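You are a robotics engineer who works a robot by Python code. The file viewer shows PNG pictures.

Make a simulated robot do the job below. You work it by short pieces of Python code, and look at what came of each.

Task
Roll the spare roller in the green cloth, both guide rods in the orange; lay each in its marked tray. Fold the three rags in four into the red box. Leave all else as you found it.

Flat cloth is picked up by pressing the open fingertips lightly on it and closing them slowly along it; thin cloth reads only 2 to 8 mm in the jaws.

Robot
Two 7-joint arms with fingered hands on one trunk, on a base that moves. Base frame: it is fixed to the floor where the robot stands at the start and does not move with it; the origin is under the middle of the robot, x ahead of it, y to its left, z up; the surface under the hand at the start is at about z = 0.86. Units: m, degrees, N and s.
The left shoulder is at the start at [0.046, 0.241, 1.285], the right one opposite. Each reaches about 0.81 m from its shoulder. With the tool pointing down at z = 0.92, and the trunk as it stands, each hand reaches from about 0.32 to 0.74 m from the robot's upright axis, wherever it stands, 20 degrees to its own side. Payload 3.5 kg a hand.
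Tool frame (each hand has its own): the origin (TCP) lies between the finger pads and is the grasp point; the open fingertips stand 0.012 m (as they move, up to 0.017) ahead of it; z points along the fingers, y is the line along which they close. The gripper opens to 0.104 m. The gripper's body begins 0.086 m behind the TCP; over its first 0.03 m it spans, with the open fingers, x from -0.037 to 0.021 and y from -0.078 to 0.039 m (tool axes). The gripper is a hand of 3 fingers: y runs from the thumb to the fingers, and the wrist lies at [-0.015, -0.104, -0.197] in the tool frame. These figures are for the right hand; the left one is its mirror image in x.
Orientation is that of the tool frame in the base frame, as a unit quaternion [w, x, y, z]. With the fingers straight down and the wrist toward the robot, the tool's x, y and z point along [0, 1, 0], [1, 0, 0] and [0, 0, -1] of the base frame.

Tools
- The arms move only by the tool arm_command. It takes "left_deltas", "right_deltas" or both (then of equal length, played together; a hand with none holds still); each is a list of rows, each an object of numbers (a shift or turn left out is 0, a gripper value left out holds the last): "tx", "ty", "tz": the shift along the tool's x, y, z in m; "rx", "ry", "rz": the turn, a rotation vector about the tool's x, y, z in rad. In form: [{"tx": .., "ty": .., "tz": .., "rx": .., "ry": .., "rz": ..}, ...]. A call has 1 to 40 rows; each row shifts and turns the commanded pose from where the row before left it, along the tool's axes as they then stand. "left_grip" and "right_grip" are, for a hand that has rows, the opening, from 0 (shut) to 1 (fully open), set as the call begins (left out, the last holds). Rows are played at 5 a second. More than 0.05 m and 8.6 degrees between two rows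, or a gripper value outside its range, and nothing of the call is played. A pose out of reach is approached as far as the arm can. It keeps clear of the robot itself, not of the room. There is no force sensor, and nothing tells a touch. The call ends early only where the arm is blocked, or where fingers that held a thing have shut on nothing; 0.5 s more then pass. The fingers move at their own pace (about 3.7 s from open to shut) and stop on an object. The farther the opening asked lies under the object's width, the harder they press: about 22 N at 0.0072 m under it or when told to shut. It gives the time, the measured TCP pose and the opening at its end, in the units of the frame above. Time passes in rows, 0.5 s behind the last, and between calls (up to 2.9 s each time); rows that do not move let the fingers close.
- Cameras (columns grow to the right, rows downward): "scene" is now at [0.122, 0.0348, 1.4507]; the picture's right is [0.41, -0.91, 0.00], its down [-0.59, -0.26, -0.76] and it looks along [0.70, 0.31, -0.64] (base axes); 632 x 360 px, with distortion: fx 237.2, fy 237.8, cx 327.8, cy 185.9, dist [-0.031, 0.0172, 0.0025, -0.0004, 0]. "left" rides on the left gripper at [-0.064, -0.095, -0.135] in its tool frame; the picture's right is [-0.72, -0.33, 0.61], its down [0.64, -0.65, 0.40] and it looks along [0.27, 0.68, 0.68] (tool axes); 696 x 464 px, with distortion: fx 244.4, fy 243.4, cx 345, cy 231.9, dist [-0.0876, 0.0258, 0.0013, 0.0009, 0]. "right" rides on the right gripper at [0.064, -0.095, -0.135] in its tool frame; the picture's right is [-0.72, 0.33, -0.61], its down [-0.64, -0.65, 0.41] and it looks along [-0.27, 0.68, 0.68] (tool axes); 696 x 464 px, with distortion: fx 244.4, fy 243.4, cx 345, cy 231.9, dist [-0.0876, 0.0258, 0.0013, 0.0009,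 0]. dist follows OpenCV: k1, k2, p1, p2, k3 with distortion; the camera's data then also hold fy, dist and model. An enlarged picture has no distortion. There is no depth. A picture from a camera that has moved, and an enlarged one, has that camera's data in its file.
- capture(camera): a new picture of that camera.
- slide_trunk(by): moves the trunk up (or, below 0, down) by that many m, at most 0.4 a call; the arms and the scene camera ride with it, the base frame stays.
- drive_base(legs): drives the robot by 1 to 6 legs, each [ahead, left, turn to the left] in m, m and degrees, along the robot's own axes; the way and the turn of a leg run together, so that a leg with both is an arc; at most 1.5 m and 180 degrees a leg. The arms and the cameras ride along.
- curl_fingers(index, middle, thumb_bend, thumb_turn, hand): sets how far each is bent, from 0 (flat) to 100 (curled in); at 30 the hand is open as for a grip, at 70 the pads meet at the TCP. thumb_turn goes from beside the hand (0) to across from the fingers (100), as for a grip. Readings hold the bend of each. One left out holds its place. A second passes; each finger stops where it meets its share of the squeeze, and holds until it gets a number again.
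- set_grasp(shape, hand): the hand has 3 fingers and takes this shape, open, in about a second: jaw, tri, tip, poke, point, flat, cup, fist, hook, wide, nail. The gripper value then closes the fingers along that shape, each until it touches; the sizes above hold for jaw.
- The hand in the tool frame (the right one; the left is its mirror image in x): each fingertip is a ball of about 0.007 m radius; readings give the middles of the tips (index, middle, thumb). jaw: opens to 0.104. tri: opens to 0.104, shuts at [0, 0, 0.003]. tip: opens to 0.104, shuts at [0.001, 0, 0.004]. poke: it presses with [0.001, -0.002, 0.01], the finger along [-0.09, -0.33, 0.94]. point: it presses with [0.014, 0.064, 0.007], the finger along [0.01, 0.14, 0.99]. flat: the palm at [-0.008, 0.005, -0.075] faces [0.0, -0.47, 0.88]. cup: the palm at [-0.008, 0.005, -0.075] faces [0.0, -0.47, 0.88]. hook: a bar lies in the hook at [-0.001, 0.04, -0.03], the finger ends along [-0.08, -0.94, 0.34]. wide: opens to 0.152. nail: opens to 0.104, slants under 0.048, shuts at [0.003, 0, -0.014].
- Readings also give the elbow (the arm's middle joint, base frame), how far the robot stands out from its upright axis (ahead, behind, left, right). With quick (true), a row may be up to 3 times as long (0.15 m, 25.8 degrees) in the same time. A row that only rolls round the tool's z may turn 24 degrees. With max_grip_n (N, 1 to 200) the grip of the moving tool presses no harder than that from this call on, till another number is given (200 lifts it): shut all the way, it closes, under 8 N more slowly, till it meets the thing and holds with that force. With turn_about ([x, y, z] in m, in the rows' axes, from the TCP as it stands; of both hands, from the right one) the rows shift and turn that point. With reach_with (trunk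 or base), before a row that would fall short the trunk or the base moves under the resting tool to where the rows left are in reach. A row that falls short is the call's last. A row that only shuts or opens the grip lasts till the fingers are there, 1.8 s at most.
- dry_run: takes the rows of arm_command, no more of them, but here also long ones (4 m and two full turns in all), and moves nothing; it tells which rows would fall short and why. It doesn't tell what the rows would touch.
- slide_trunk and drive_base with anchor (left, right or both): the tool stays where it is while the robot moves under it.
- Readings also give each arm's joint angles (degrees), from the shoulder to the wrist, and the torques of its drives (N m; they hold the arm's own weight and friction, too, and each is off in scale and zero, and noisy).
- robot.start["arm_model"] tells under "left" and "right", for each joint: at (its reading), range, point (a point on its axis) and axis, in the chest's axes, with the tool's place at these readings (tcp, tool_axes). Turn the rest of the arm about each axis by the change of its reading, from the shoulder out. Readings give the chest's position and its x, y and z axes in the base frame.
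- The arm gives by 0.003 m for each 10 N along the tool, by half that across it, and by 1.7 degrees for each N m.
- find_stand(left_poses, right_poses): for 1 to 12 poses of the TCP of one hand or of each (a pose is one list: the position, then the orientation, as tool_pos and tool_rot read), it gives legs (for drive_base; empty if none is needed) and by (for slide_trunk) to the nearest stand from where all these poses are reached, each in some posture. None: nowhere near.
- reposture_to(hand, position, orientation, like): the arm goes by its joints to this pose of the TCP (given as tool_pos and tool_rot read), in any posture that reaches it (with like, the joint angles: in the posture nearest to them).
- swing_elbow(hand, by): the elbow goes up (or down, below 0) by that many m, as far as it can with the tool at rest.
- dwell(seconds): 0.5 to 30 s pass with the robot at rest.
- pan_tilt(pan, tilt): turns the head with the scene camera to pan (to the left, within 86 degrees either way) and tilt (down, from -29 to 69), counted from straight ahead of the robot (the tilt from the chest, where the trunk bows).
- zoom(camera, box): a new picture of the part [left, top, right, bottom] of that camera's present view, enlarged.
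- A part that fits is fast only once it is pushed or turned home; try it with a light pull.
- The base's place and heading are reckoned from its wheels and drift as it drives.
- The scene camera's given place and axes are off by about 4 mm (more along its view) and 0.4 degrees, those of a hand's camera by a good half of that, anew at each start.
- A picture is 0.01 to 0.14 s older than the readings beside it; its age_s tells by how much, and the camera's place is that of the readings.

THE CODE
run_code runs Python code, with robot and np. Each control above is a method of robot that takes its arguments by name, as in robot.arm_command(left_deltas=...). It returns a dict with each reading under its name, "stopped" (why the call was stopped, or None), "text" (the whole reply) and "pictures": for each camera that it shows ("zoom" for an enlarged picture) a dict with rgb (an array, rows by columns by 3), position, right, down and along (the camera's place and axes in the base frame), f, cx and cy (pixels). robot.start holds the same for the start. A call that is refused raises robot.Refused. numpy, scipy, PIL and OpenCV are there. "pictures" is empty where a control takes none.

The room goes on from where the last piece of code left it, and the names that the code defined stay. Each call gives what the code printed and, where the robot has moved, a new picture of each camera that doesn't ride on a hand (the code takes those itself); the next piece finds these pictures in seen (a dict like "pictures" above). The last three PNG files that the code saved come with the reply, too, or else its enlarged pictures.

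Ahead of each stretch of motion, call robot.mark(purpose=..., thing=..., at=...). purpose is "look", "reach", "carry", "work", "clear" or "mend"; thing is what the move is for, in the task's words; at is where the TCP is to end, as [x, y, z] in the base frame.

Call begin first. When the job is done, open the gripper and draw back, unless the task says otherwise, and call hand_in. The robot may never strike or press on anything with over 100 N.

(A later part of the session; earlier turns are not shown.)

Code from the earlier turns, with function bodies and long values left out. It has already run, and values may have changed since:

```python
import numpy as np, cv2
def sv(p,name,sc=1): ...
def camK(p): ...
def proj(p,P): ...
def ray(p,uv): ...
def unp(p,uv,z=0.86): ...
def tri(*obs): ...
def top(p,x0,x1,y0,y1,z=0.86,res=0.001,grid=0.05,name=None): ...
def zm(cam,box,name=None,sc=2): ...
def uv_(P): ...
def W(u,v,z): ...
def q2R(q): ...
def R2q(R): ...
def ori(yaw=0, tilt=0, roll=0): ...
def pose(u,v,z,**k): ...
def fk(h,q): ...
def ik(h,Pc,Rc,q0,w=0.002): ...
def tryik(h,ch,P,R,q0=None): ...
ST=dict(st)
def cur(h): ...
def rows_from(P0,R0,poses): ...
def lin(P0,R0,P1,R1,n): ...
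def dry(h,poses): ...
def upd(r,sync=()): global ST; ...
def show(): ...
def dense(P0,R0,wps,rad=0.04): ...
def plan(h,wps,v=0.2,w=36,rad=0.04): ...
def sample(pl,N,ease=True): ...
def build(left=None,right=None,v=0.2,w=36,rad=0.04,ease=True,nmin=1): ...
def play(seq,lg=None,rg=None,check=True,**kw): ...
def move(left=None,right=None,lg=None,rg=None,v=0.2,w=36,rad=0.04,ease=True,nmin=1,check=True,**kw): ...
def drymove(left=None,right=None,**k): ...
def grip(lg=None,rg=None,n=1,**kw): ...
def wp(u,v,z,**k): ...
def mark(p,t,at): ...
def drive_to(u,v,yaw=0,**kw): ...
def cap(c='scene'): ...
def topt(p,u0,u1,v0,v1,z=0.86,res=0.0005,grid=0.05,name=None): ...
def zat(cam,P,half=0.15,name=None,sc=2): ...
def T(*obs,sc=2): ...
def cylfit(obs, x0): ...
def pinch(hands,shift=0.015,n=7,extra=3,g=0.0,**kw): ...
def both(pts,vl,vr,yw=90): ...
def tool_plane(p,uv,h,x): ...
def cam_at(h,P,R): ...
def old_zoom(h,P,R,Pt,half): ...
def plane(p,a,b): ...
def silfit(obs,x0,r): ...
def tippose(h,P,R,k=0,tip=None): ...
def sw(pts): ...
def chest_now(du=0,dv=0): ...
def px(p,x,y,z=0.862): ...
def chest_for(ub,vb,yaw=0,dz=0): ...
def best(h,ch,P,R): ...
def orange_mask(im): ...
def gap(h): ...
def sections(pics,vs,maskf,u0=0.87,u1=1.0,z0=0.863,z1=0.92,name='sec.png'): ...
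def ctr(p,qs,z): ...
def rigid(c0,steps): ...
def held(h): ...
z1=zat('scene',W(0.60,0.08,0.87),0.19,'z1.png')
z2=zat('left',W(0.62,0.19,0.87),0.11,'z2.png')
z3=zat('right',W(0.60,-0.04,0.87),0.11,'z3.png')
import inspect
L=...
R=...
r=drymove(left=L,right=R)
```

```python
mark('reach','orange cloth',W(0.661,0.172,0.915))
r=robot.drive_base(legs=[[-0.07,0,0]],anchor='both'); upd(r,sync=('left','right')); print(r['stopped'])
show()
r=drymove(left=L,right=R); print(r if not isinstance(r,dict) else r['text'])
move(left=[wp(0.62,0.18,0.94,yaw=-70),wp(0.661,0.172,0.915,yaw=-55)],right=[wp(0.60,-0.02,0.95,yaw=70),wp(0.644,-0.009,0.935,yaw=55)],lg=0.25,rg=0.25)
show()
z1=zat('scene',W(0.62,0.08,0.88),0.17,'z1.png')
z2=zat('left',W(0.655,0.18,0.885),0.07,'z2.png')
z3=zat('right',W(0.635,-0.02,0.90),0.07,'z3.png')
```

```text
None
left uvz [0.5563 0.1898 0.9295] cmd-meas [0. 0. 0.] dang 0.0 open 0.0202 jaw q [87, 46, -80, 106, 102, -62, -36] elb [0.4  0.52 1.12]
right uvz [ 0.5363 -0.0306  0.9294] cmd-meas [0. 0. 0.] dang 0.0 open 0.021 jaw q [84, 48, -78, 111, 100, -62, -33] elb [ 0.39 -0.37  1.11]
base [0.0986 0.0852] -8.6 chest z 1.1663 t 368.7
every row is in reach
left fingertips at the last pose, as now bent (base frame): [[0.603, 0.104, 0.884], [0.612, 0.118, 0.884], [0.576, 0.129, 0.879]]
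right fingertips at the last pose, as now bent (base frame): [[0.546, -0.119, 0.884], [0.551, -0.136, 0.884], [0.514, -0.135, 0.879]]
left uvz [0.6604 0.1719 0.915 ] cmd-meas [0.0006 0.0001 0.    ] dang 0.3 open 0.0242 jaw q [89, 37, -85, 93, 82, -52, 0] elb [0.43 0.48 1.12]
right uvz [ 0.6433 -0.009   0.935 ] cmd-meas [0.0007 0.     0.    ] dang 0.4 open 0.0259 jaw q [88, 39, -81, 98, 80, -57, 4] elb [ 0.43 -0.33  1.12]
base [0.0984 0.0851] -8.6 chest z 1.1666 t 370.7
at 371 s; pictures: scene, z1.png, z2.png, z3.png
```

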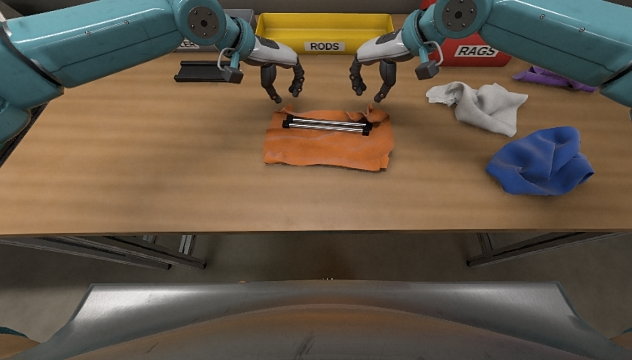

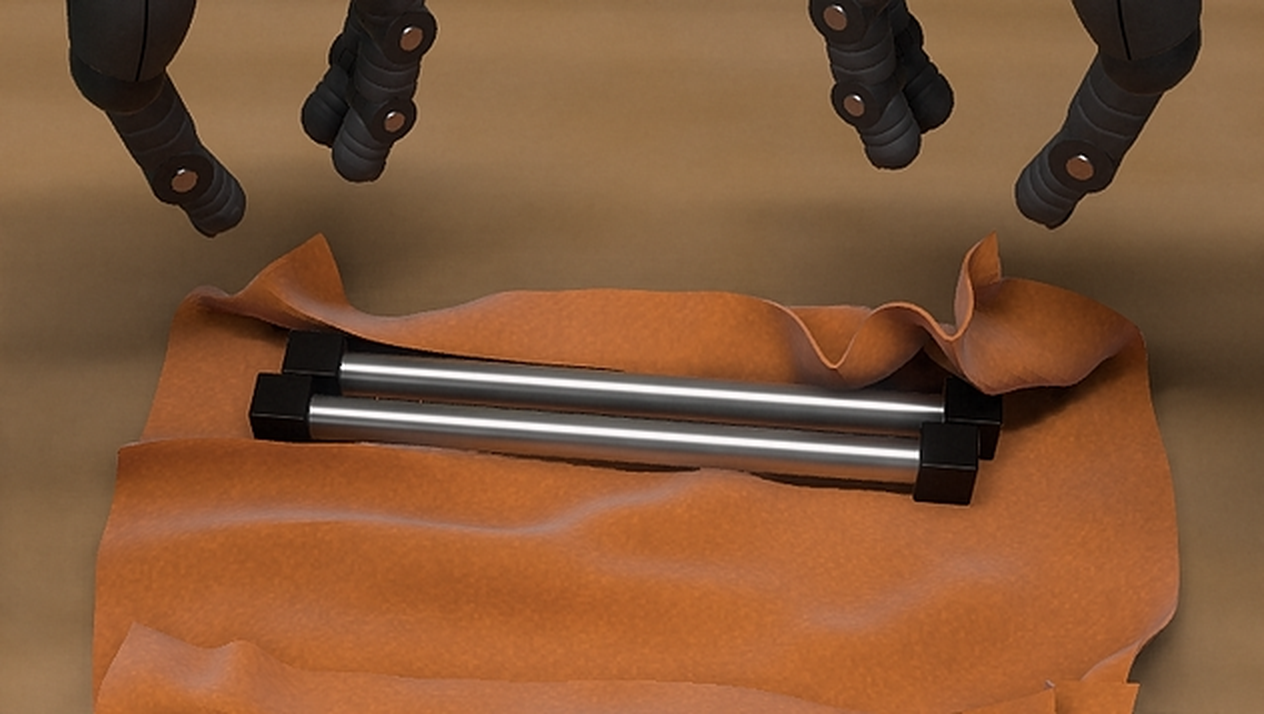

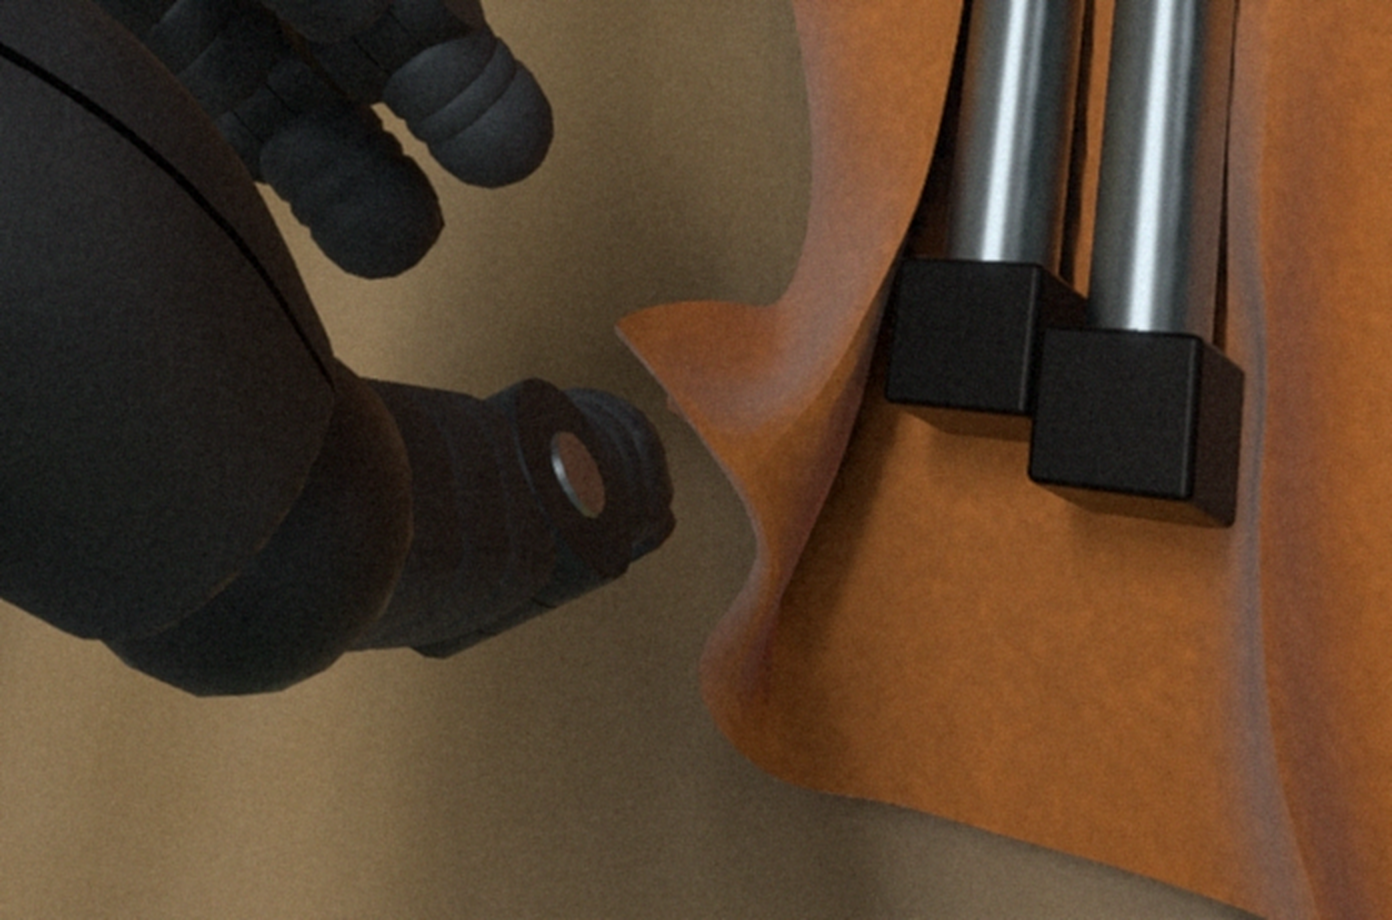

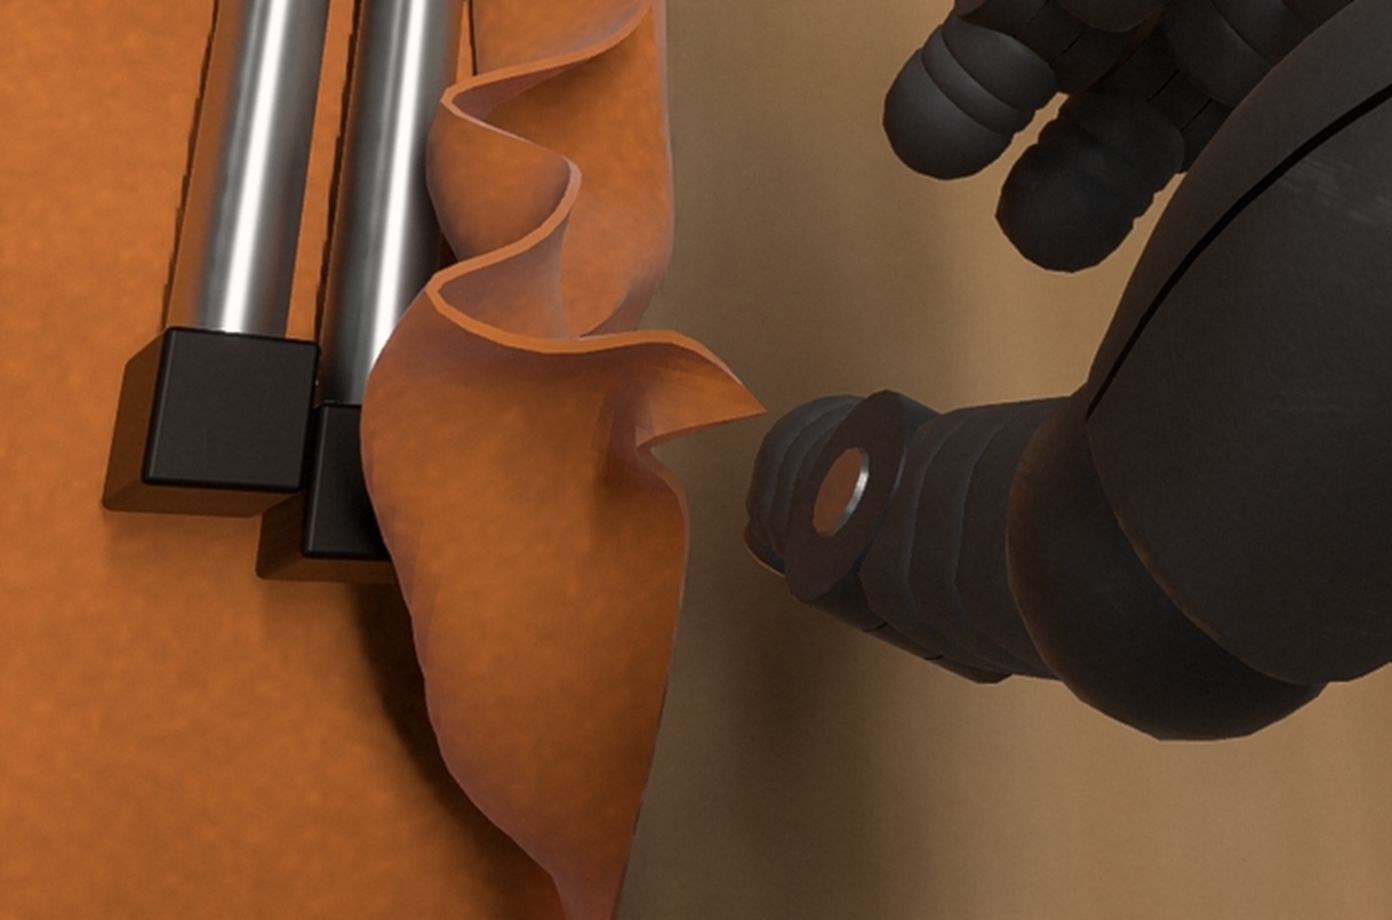

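```python
T((z1,(320,233)),(z2,(617,327)))
T((z1,(994,233)),(z3,(766,412)))
T((z1,(950,340)),(z3,(432,287)))
T((z1,(832,368)),(z3,(447,100)))
T((z1,(999,278)),(z3,(648,445)))
T((z1,(965,265)),(z3,(660,335)))
print('cubes')
T((z1,(250,402)),(z2,(1190,500)))
T((z1,(977,470)),(z3,(142,484)))
for q in [(780,300),(750,420),(760,560),(705,670),(800,785),(855,420)]:
    print(q,[np.round(px(z2,*q,z=z)[:2],3).tolist() for z in (0.862,0.872,0.882)])
for q in [(350,305),(235,295),(190,292),(500,293),(700,292),(1140,330),(1080,385),(1010,392)]:
    print('s',q,[np.round(px(z1,*q,z=z)[:2],3).tolist() for z in (0.862,0.872,0.882)])
```

```text
[0.6632 0.1678 0.8863] [0.0016, 0.0016]
[ 0.6399 -0.0164  0.9056] [0.0016, 0.0016]
[ 0.6047 -0.0029  0.9034] [0.002, 0.002]
[0.6157 0.0253 0.8805] [0.0019, 0.0019]
[ 0.629  -0.0181  0.9002] [0.0021, 0.0021]
[ 0.6282 -0.0081  0.9056] [0.002, 0.002]
cubes
[0.6044 0.1833 0.8826] [0.0005, 0.0005]
[ 0.5873 -0.0145  0.8723] [0.0029, 0.0029]
(780, 300) [[0.658, 0.157], [0.653, 0.16], [0.647, 0.163]]
(750, 420) [[0.661, 0.172], [0.656, 0.174], [0.65, 0.176]]
(760, 560) [[0.659, 0.188], [0.653, 0.189], [0.647, 0.19]]
(705, 670) [[0.665, 0.2], [0.659, 0.2], [0.653, 0.201]]
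(800, 785) [[0.652, 0.21], [0.647, 0.21], [0.642, 0.211]]
(855, 420) [[0.648, 0.172], [0.643, 0.174], [0.638, 0.176]]
s (350, 305) [[0.658, 0.163], [0.648, 0.161], [0.639, 0.159]]
s (235, 295) [[0.661, 0.196], [0.652, 0.194], [0.642, 0.191]]
s (190, 292) [[0.663, 0.21], [0.653, 0.207], [0.644, 0.204]]
s (500, 293) [[0.662, 0.119], [0.653, 0.118], [0.643, 0.118]]
s (700, 292) [[0.663, 0.061], [0.653, 0.062], [0.644, 0.062]]
s (1140, 330) [[0.648, -0.066], [0.639, -0.062], [0.63, -0.059]]
s (1080, 385) [[0.628, -0.046], [0.619, -0.043], [0.61, -0.04]]
s (1010, 392) [[0.625, -0.026], [0.617, -0.024], [0.608, -0.021]]
at 371 s; pictures: none, as the robot has not moved
```

```python
mark('reach','orange cloth',W(0.659,0.170,0.878))
move(left=[wp(0.659,0.170,0.878,yaw=-55)],right=[wp(0.636,-0.011,0.925,yaw=58),wp(0.635,-0.011,0.899,yaw=60)],v=0.08)
grip(lg=0,rg=0,n=3)
show(); print(held('left'),held('right'))
z1=zat('scene',W(0.62,0.08,0.88),0.17,'z1.png')
z2=zat('left',W(0.655,0.18,0.885),0.07,'z2.png')
z3=zat('right',W(0.635,-0.02,0.90),0.07,'z3.png')
```

```text
left uvz [0.6586 0.17   0.8786] cmd-meas [ 0.0004  0.     -0.0006] dang 0.3 open 0.0 jaw q [85, 36, -86, 91, 78, -48, 0] elb [0.43 0.48 1.1 ]
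right uvz [ 0.6343 -0.0109  0.899 ] cmd-meas [ 0.0007 -0.0001  0.    ] dang 0.3 open 0.0 jaw q [84, 39, -82, 98, 80, -53, -3] elb [ 0.42 -0.33  1.1 ]
base [0.0984 0.0851] -8.6 chest z 1.1666 t 374.5
(0.0087, 0.0053, 0.0044) (0.0112, 0.0068, 0.0043)
at 375 s; pictures: scene, z1.png, z2.png, z3.png
```

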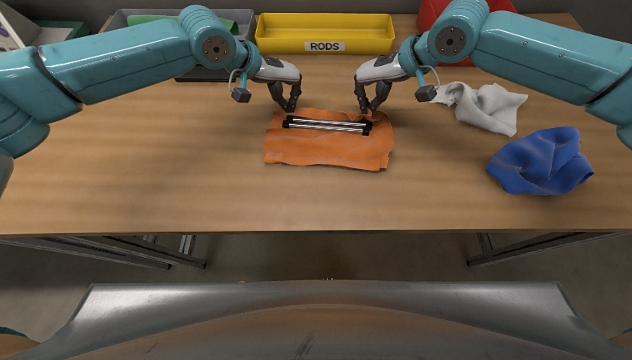

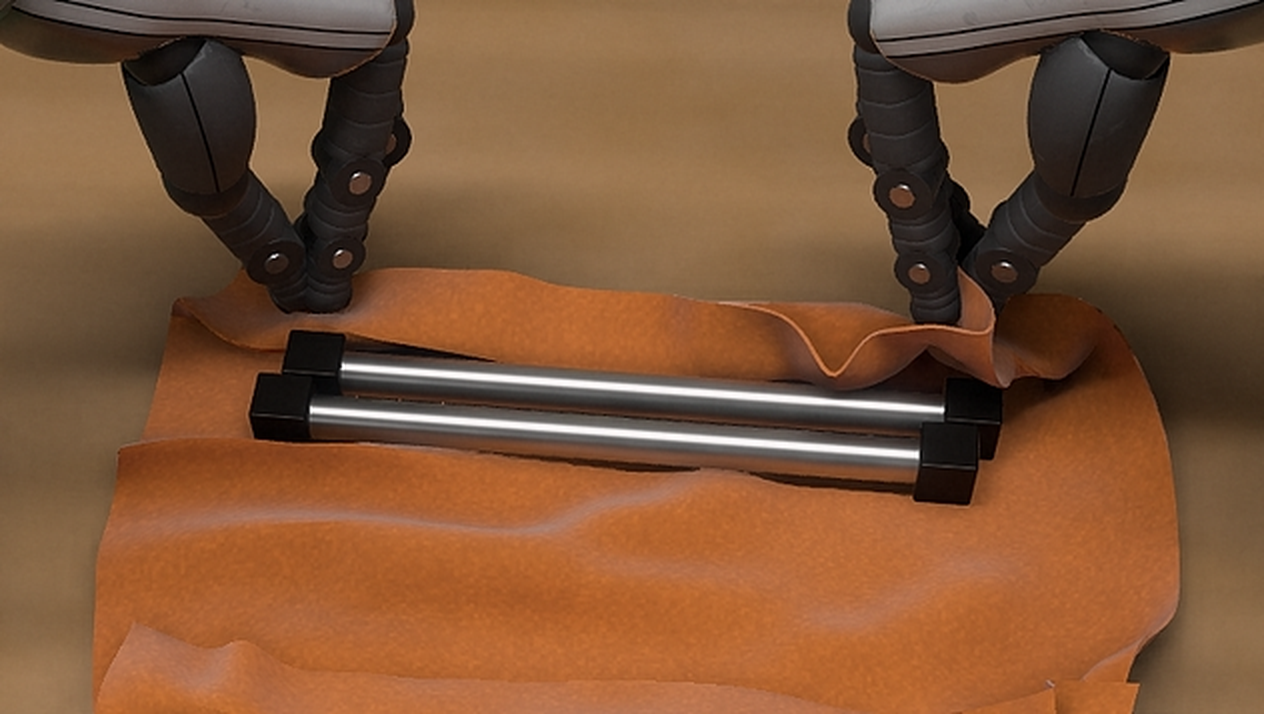

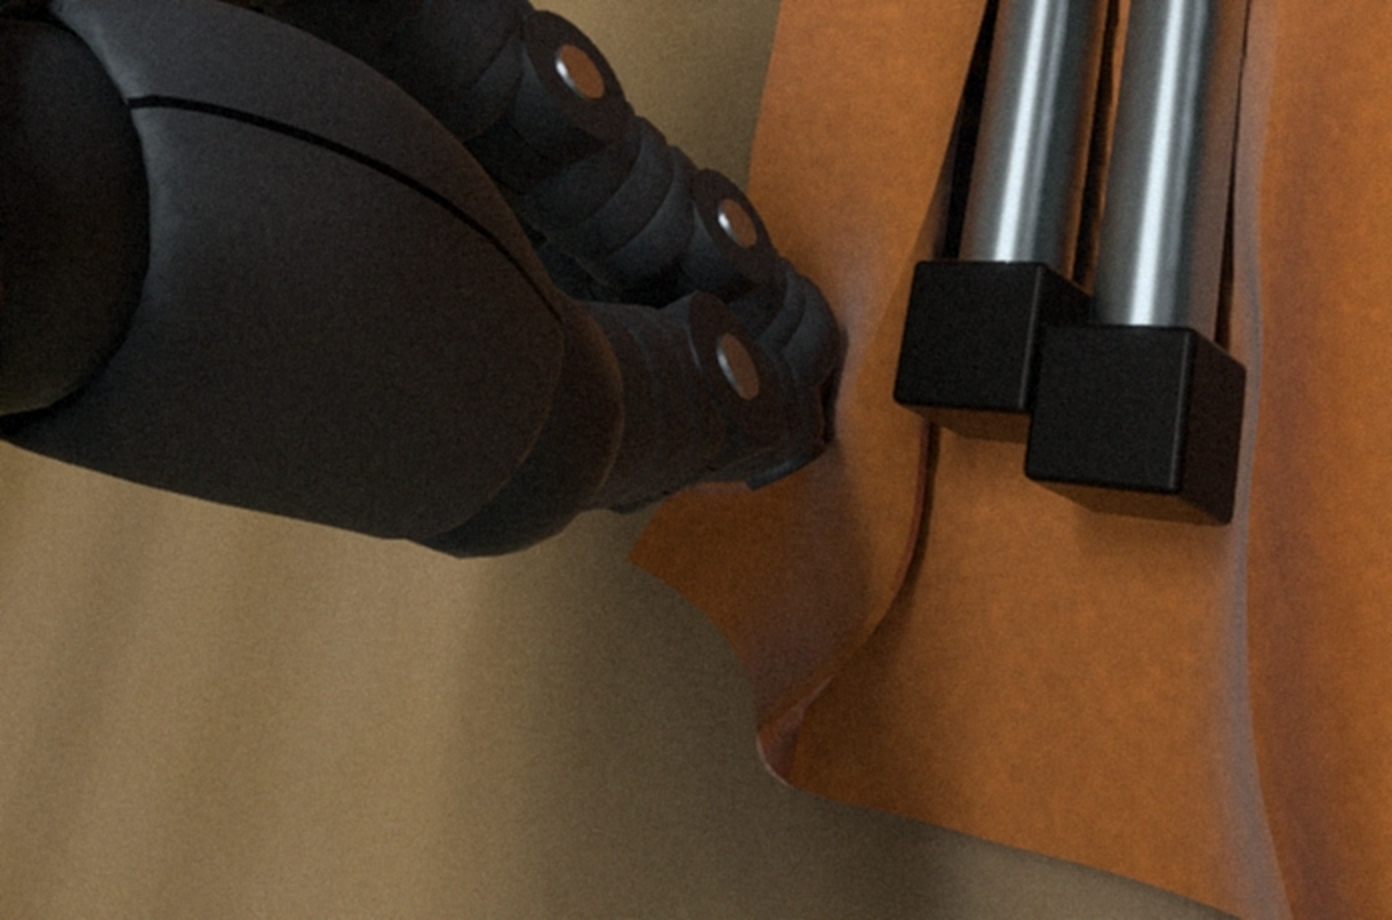

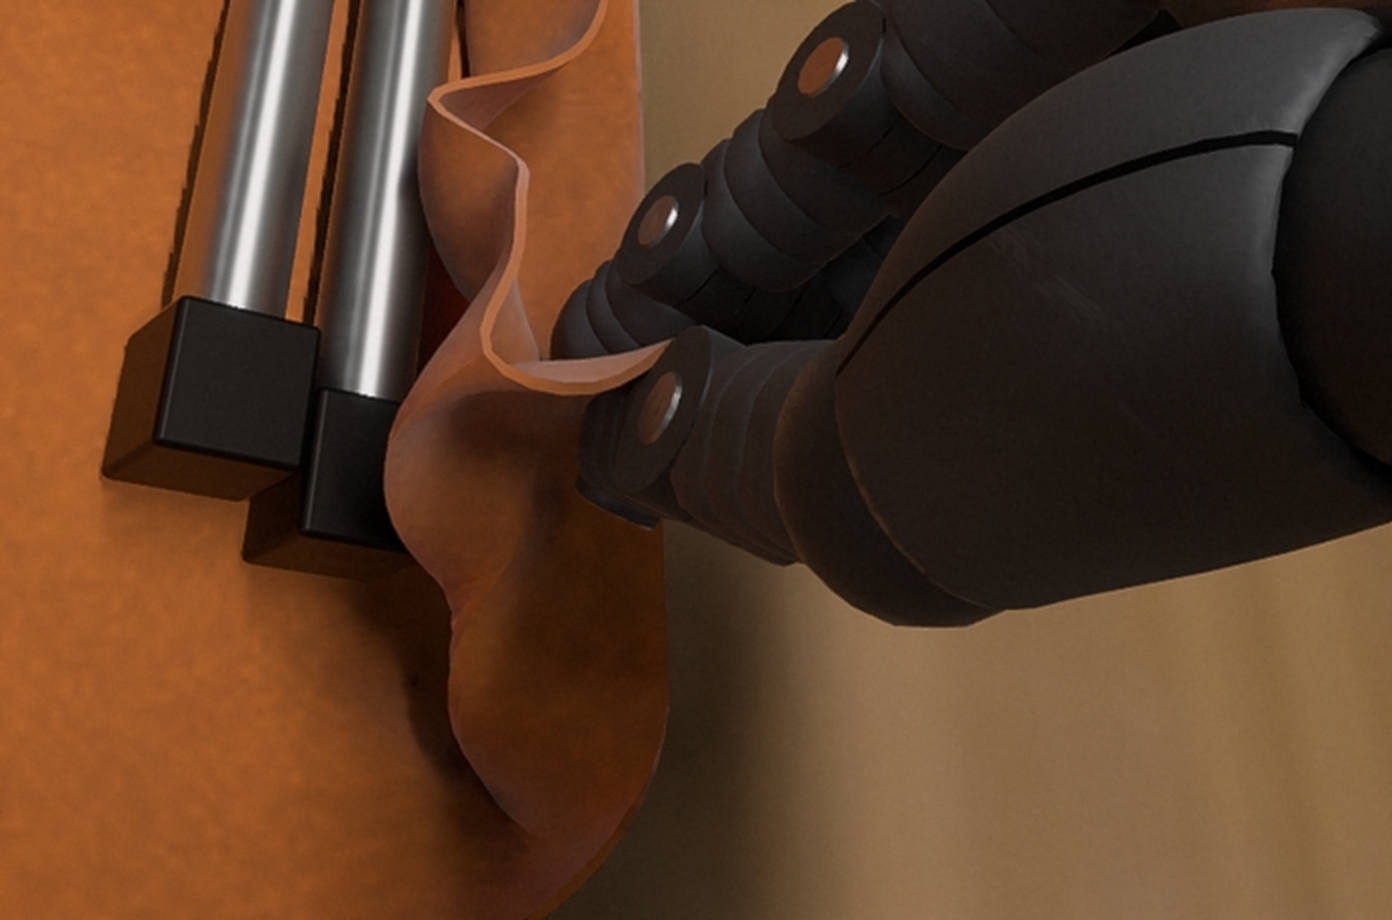

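```python
mark('work','orange cloth',W(0.659,0.178,0.896))
move(left=[wp(0.660,0.177,0.896,yaw=-55)],v=0.05)
show(); print(held('left'),held('right'))
z1=zat('scene',W(0.62,0.08,0.88),0.17,'z1.png')
z2=zat('left',W(0.655,0.18,0.88),0.07,'z2.png')
```

```text
left uvz [0.6595 0.1772 0.8971] cmd-meas [ 0.0005 -0.0002 -0.0011] dang 0.3 open 0.0 jaw q [87, 37, -85, 92, 80, -50, 0] elb [0.43 0.48 1.11]
right uvz [ 0.6343 -0.0108  0.899 ] cmd-meas [ 0.0007 -0.0002  0.    ] dang 0.3 open 0.0 jaw q [84, 39, -82, 98, 80, -53, -3] elb [ 0.42 -0.33  1.1 ]
base [0.0984 0.0851] -8.6 chest z 1.1666 t 375.4
(0.0087, 0.0053, 0.0044) (0.0112, 0.0068, 0.0043)
at 376 s; pictures: scene, z1.png, z2.png
```

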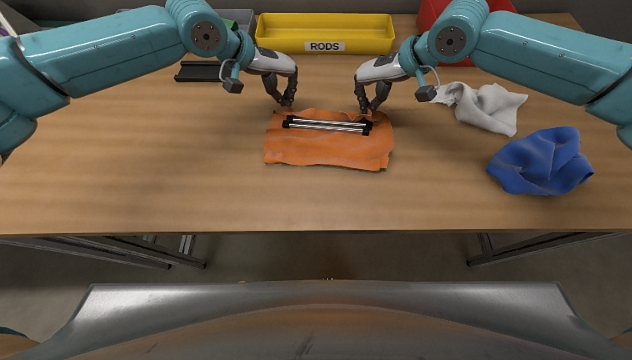

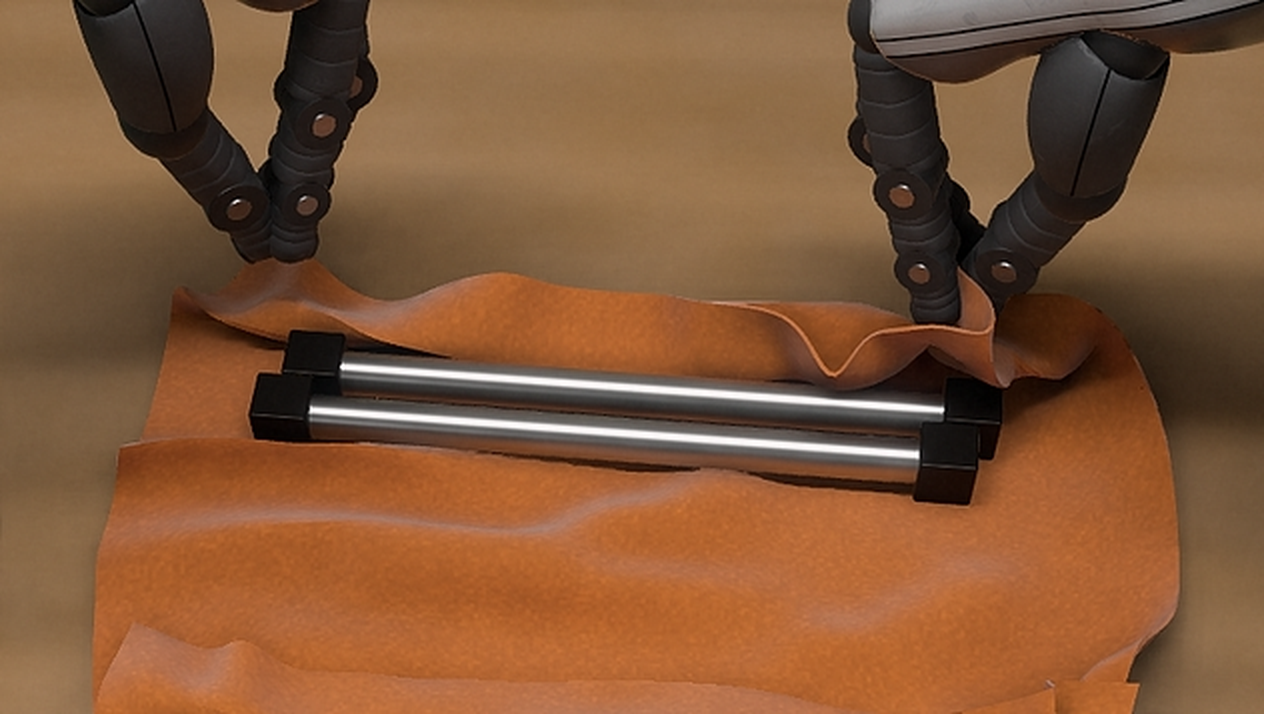

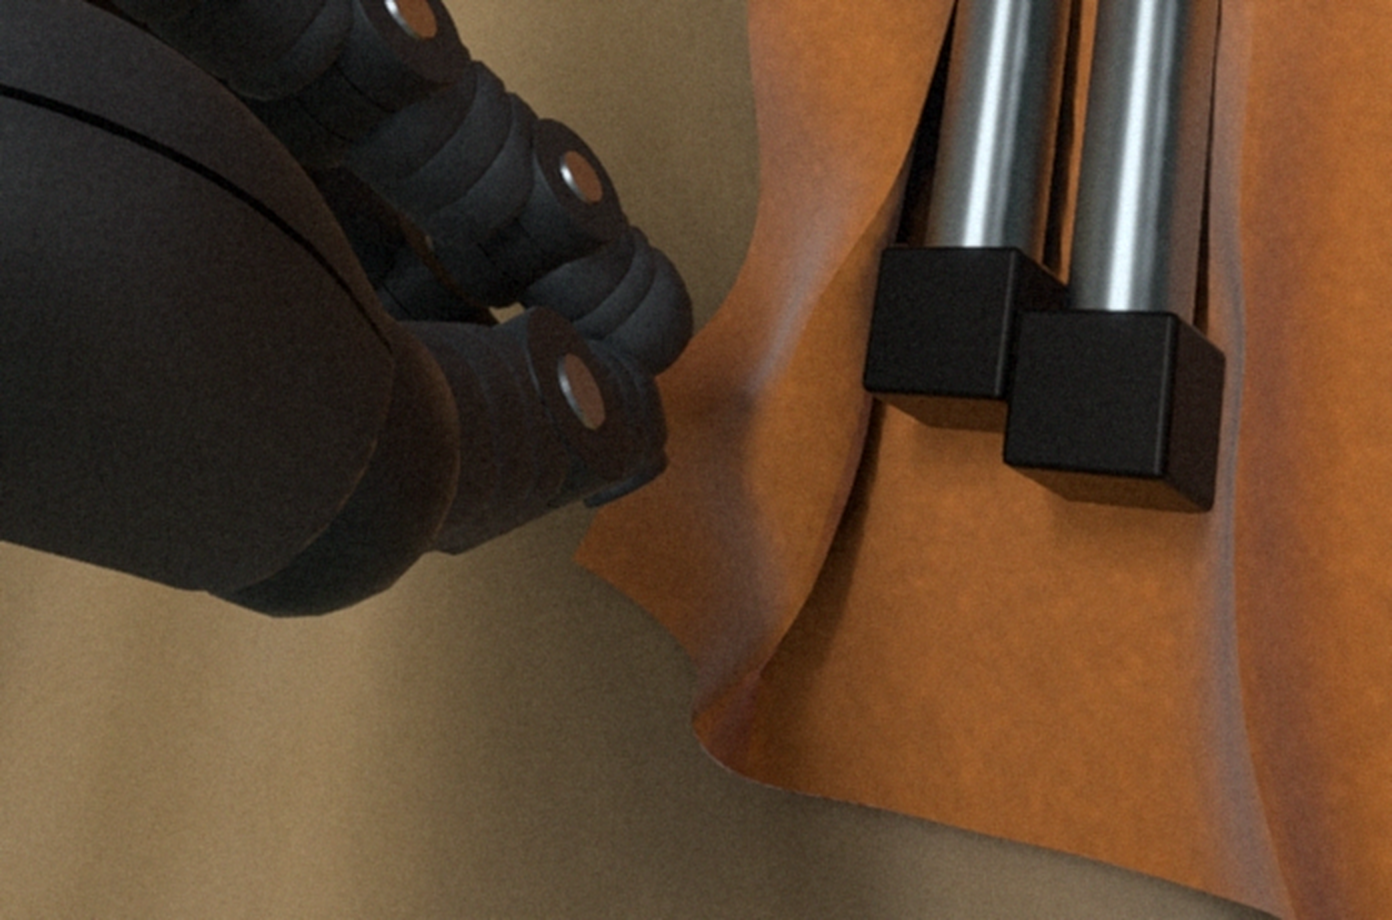

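```python
for q in [(577,562),(600,510),(660,372),(700,335),(750,250),(760,180),(693,720),(690,655),(750,400),(720,480),(830,540),(870,420),(770,660)]:
    print(q,[np.round(px(z2,*q,z=z)[:2],3).tolist() for z in (0.862,0.872,0.882)])
a2=zat('right',W(0.655,0.17,0.875),0.06,'a2.png')
a3=zat('scene',W(0.655,0.16,0.875),0.07,'a3.png')
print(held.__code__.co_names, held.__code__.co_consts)
print({k:v for k,v in ST.items() if 'tip' in k})
```

```text
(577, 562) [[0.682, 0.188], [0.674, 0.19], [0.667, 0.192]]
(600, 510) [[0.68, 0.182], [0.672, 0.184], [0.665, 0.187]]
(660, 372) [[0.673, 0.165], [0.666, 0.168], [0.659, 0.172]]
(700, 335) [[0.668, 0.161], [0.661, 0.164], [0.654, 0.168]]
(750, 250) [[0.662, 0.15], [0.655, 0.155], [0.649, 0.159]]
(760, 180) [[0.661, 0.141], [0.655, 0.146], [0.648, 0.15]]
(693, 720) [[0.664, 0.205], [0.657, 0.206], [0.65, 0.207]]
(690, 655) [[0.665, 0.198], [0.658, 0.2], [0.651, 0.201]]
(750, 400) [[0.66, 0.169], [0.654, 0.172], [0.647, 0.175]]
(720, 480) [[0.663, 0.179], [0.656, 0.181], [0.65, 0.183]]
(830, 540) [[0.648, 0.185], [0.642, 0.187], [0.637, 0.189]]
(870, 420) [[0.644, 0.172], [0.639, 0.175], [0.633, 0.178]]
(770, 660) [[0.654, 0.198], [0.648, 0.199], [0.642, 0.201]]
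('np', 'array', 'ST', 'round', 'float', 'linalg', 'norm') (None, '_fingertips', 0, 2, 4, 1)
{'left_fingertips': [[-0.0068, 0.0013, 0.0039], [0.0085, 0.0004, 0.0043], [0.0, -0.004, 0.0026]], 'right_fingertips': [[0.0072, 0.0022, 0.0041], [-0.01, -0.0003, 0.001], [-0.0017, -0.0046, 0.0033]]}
at 376 s; pictures: a2.png, a3.png
```

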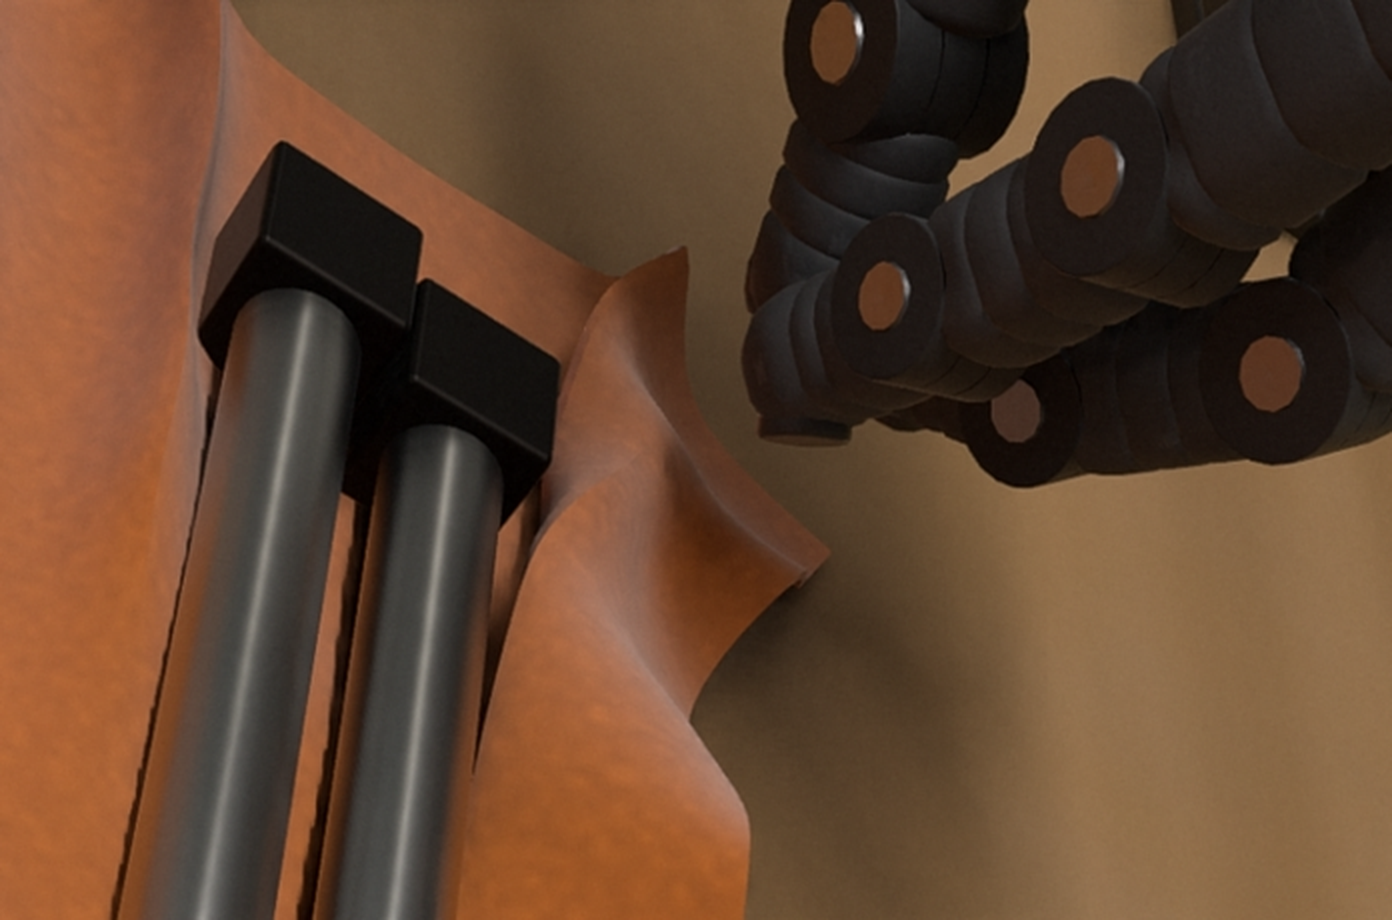

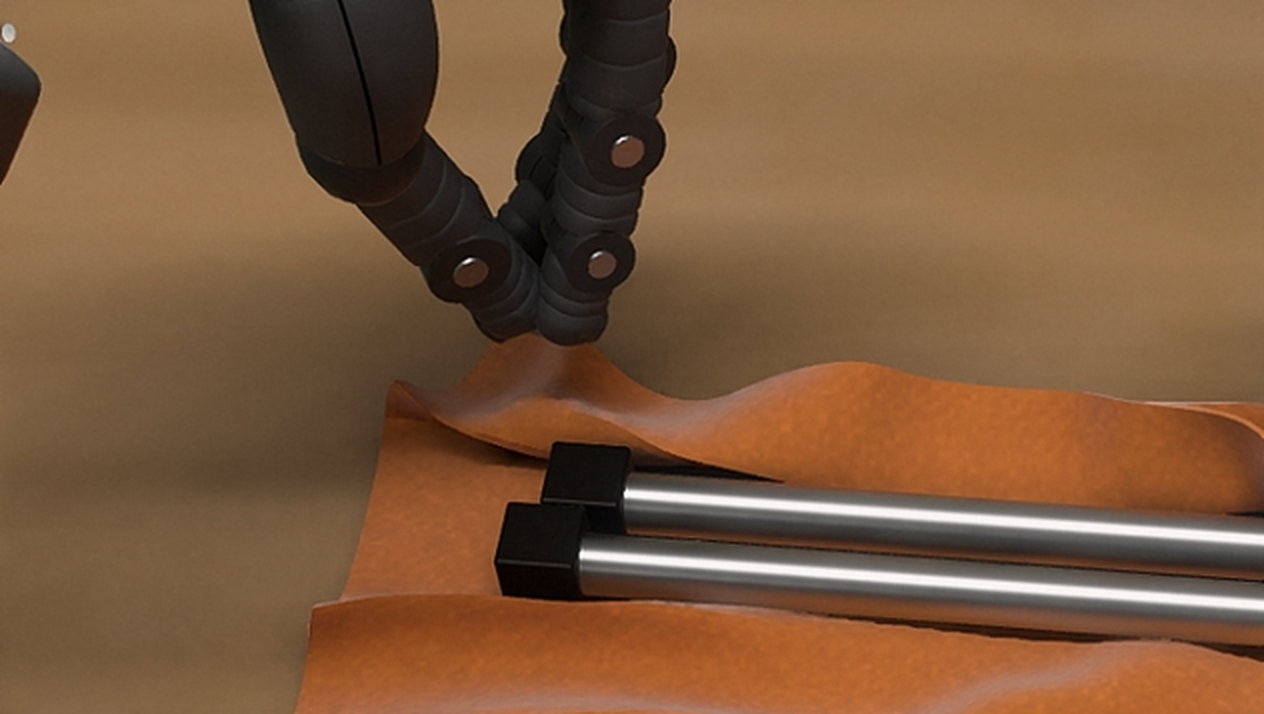

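```python
T((z2,(577,562)),(a2,(830,551)))
T((z2,(693,718)),(a2,(686,248)))
T((z2,(1160,475)),(a2,(283,143)))
T((z2,(665,372)),(a2,(740,640)))
T((z2,(748,255)),(a2,(692,720)))
T((z2,(750,400)),(a2,(668,425)))
for q in [(800,587),(760,615),(720,665),(692,720),(745,810),(745,900)]:
    print(q,[np.round(px(a2,*q,z=z)[:2],3).tolist() for z in (0.862,0.872,0.882)])
```

```text
[0.6827 0.1884 0.8612] [0.0001, 0.0001]
[0.6549 0.2059 0.8744] [0.0004, 0.0004]
[0.6062 0.1818 0.8767] [0.0007, 0.0007]
[0.6698 0.166  0.8625] [0.0019, 0.0019]
[0.6618 0.151  0.8613] [0.0006, 0.0006]
[0.6502 0.1735 0.8759] [0.0007, 0.0007]
(800, 587) [[0.677, 0.179], [0.668, 0.165], [0.66, 0.151]]
(760, 615) [[0.671, 0.171], [0.663, 0.157], [0.655, 0.144]]
(720, 665) [[0.665, 0.16], [0.657, 0.147], [0.649, 0.134]]
(692, 720) [[0.661, 0.15], [0.653, 0.138], [0.646, 0.126]]
(745, 810) [[0.667, 0.141], [0.659, 0.129], [0.651, 0.117]]
(745, 900) [[0.666, 0.128], [0.658, 0.117], [0.65, 0.106]]
at 376 s; pictures: none, as the robot has not moved
```

```python
mark('mend','orange cloth',W(0.706,0.197,0.871))
move(left=[wp(0.673,0.181,0.886,yaw=-70),wp(0.673,0.181,0.8712,yaw=-75)],v=0.07,rad=0.008)
print(gap('left'))
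move(left=[wp(0.706,0.197,0.8712,yaw=-80)],v=0.06)
print(gap('left'))
move(left=[wp(0.705,0.196,0.884,yaw=-80),wp(0.697,0.180,0.888,yaw=-90)],v=0.08,rad=0.008,lg=0.35,nmin=5)
show()
z1=zat('scene',W(0.64,0.08,0.88),0.17,'z1.png')
z2=zat('left',W(0.67,0.18,0.87),0.08,'z2.png')
a2=zat('right',W(0.68,0.17,0.87),0.07,'a2.png')
```

```text
-0.00040000000000006697
-0.0008000000000000229
left uvz [0.6959 0.1804 0.8887] cmd-meas [ 0.0011 -0.0004 -0.0007] dang 0.3 open 0.035 jaw q [86, 22, -77, 56, 108, -70, -64] elb [0.46 0.41 1.1 ]
right uvz [ 0.6343 -0.0108  0.8991] cmd-meas [ 0.0007 -0.0002 -0.0001] dang 0.3 open 0.0 jaw q [84, 39, -82, 98, 80, -54, -3] elb [ 0.42 -0.33  1.1 ]
base [0.0984 0.0851] -8.6 chest z 1.1659 t 381.4
at 381 s; pictures: scene, z1.png, z2.png, a2.png
```

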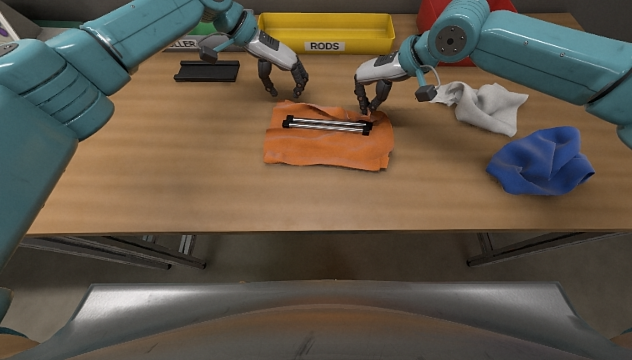

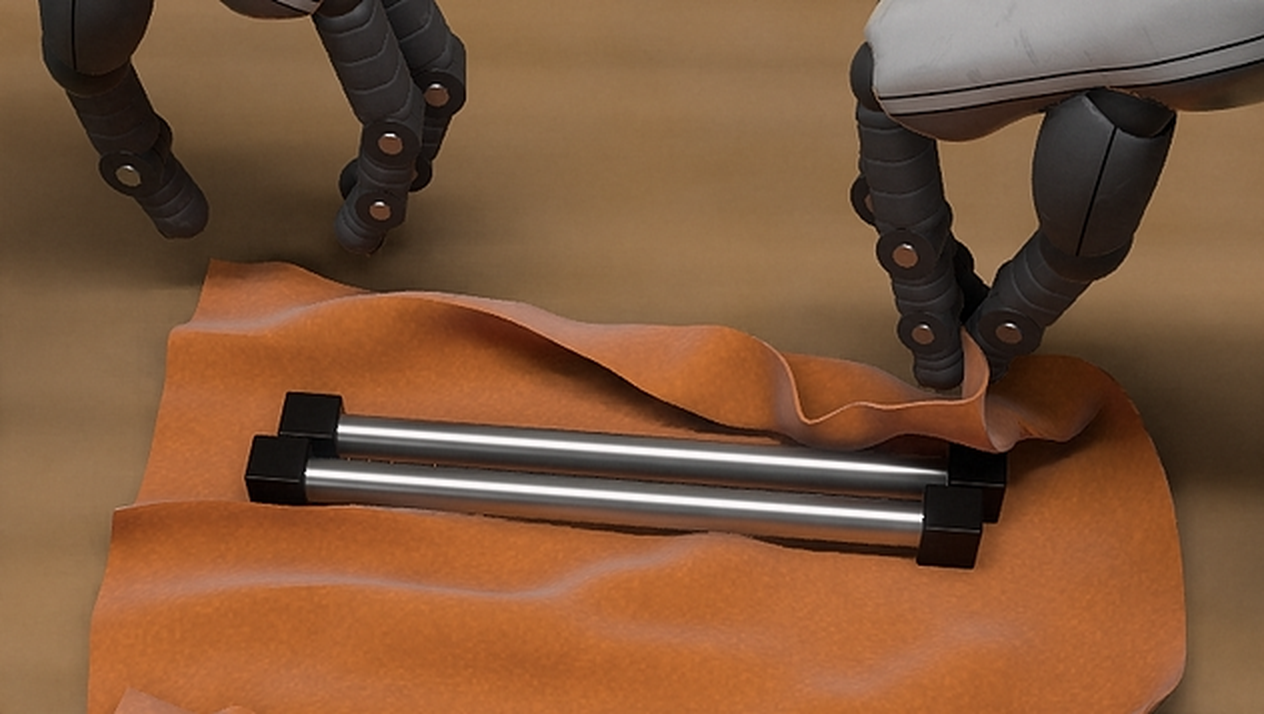

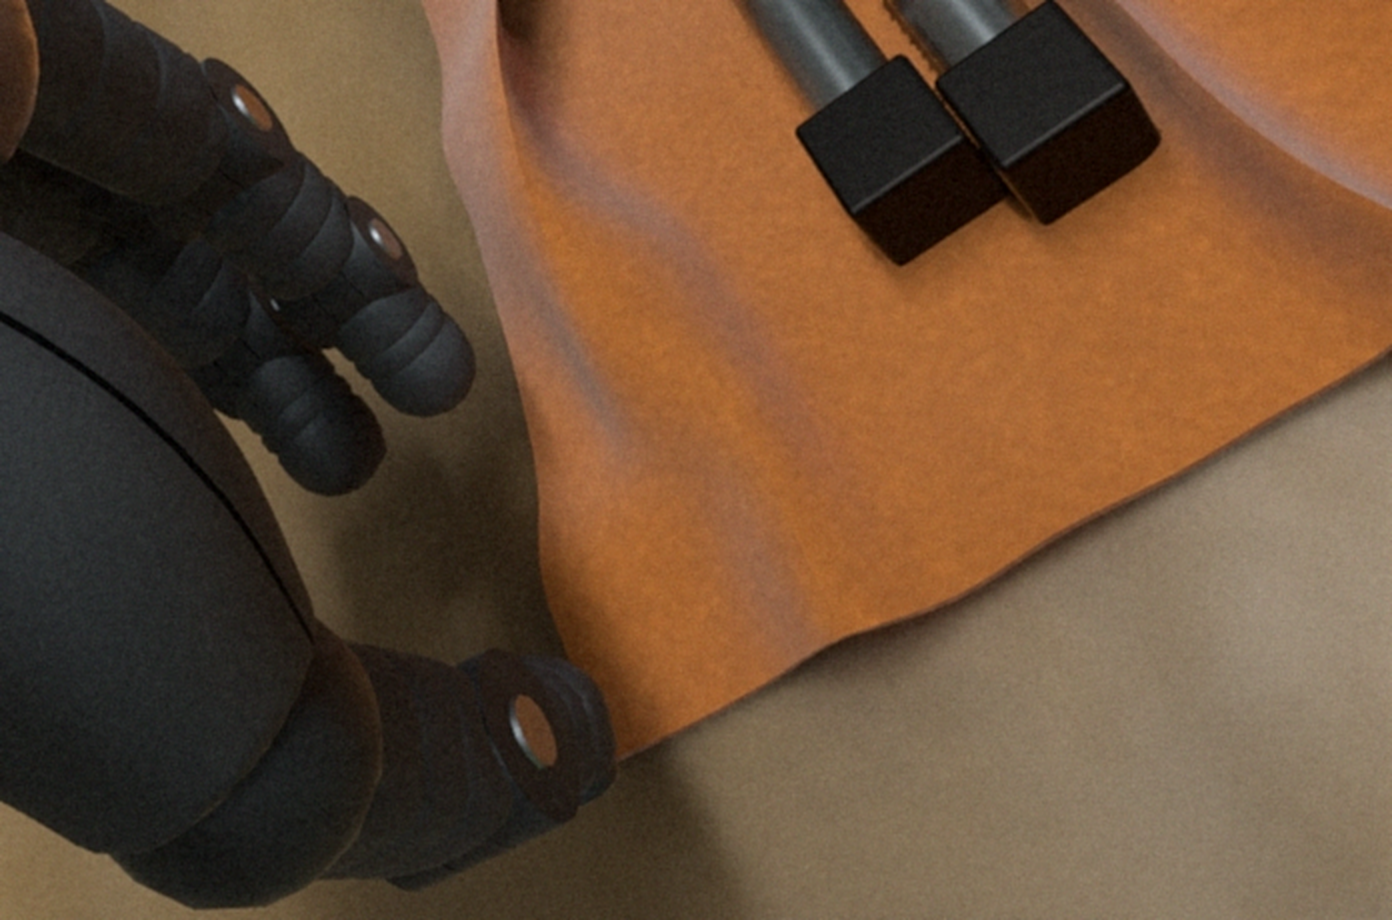

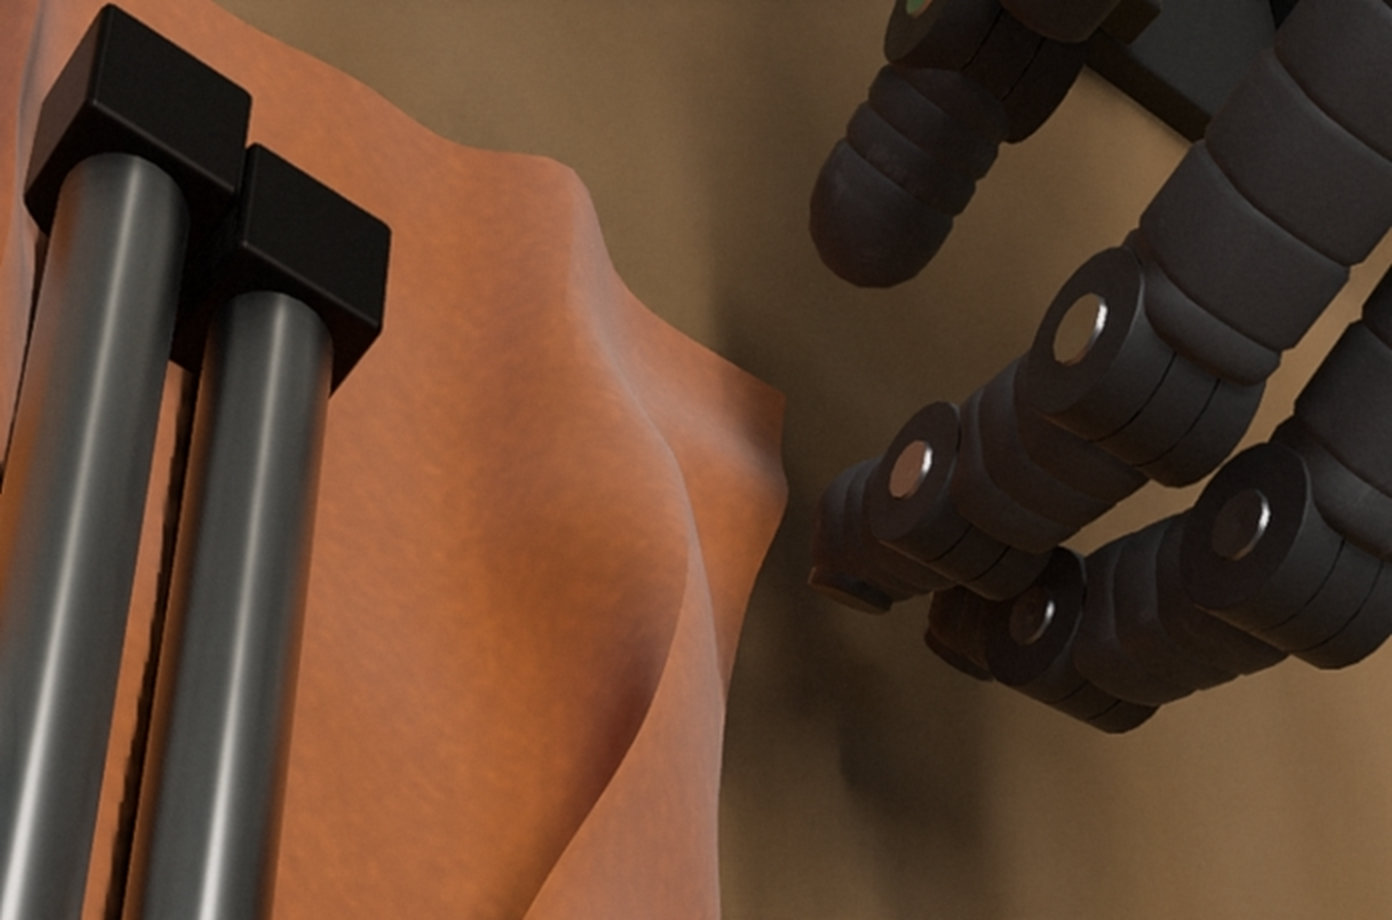

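```python
T((z1,(210,261)),(a2,(785,393)))
for q in [(620,758),(565,650),(540,540),(530,440),(490,280),(445,150),(800,660),(1000,570),(903,263)]:
    print(q,[np.round(px(z2,*q,z=z)[:2],3).tolist() for z in (0.862,0.872)])
for q in [(785,393),(787,490),(755,580),(725,690),(720,800),(720,900)]:
    print('a',q,[np.round(px(a2,*q,z=z)[:2],3).tolist() for z in (0.862,0.872)])
```

```text
[0.7033 0.207  0.8589] [0.0009, 0.0009]
(620, 758) [[0.698, 0.203], [0.694, 0.207]]
(565, 650) [[0.699, 0.187], [0.694, 0.192]]
(540, 540) [[0.695, 0.172], [0.691, 0.178]]
(530, 440) [[0.69, 0.158], [0.686, 0.166]]
(490, 280) [[0.683, 0.131], [0.68, 0.14]]
(445, 150) [[0.679, 0.103], [0.676, 0.114]]
(800, 660) [[0.673, 0.206], [0.67, 0.21]]
(1000, 570) [[0.649, 0.21], [0.648, 0.214]]
(903, 263) [[0.636, 0.173], [0.636, 0.179]]
a (785, 393) [[0.702, 0.203], [0.692, 0.188]]
a (787, 490) [[0.7, 0.186], [0.69, 0.172]]
a (755, 580) [[0.693, 0.169], [0.684, 0.156]]
a (725, 690) [[0.687, 0.149], [0.678, 0.137]]
a (720, 800) [[0.685, 0.133], [0.676, 0.122]]
a (720, 900) [[0.683, 0.119], [0.674, 0.109]]
at 381 s; pictures: none, as the robot has not moved
```

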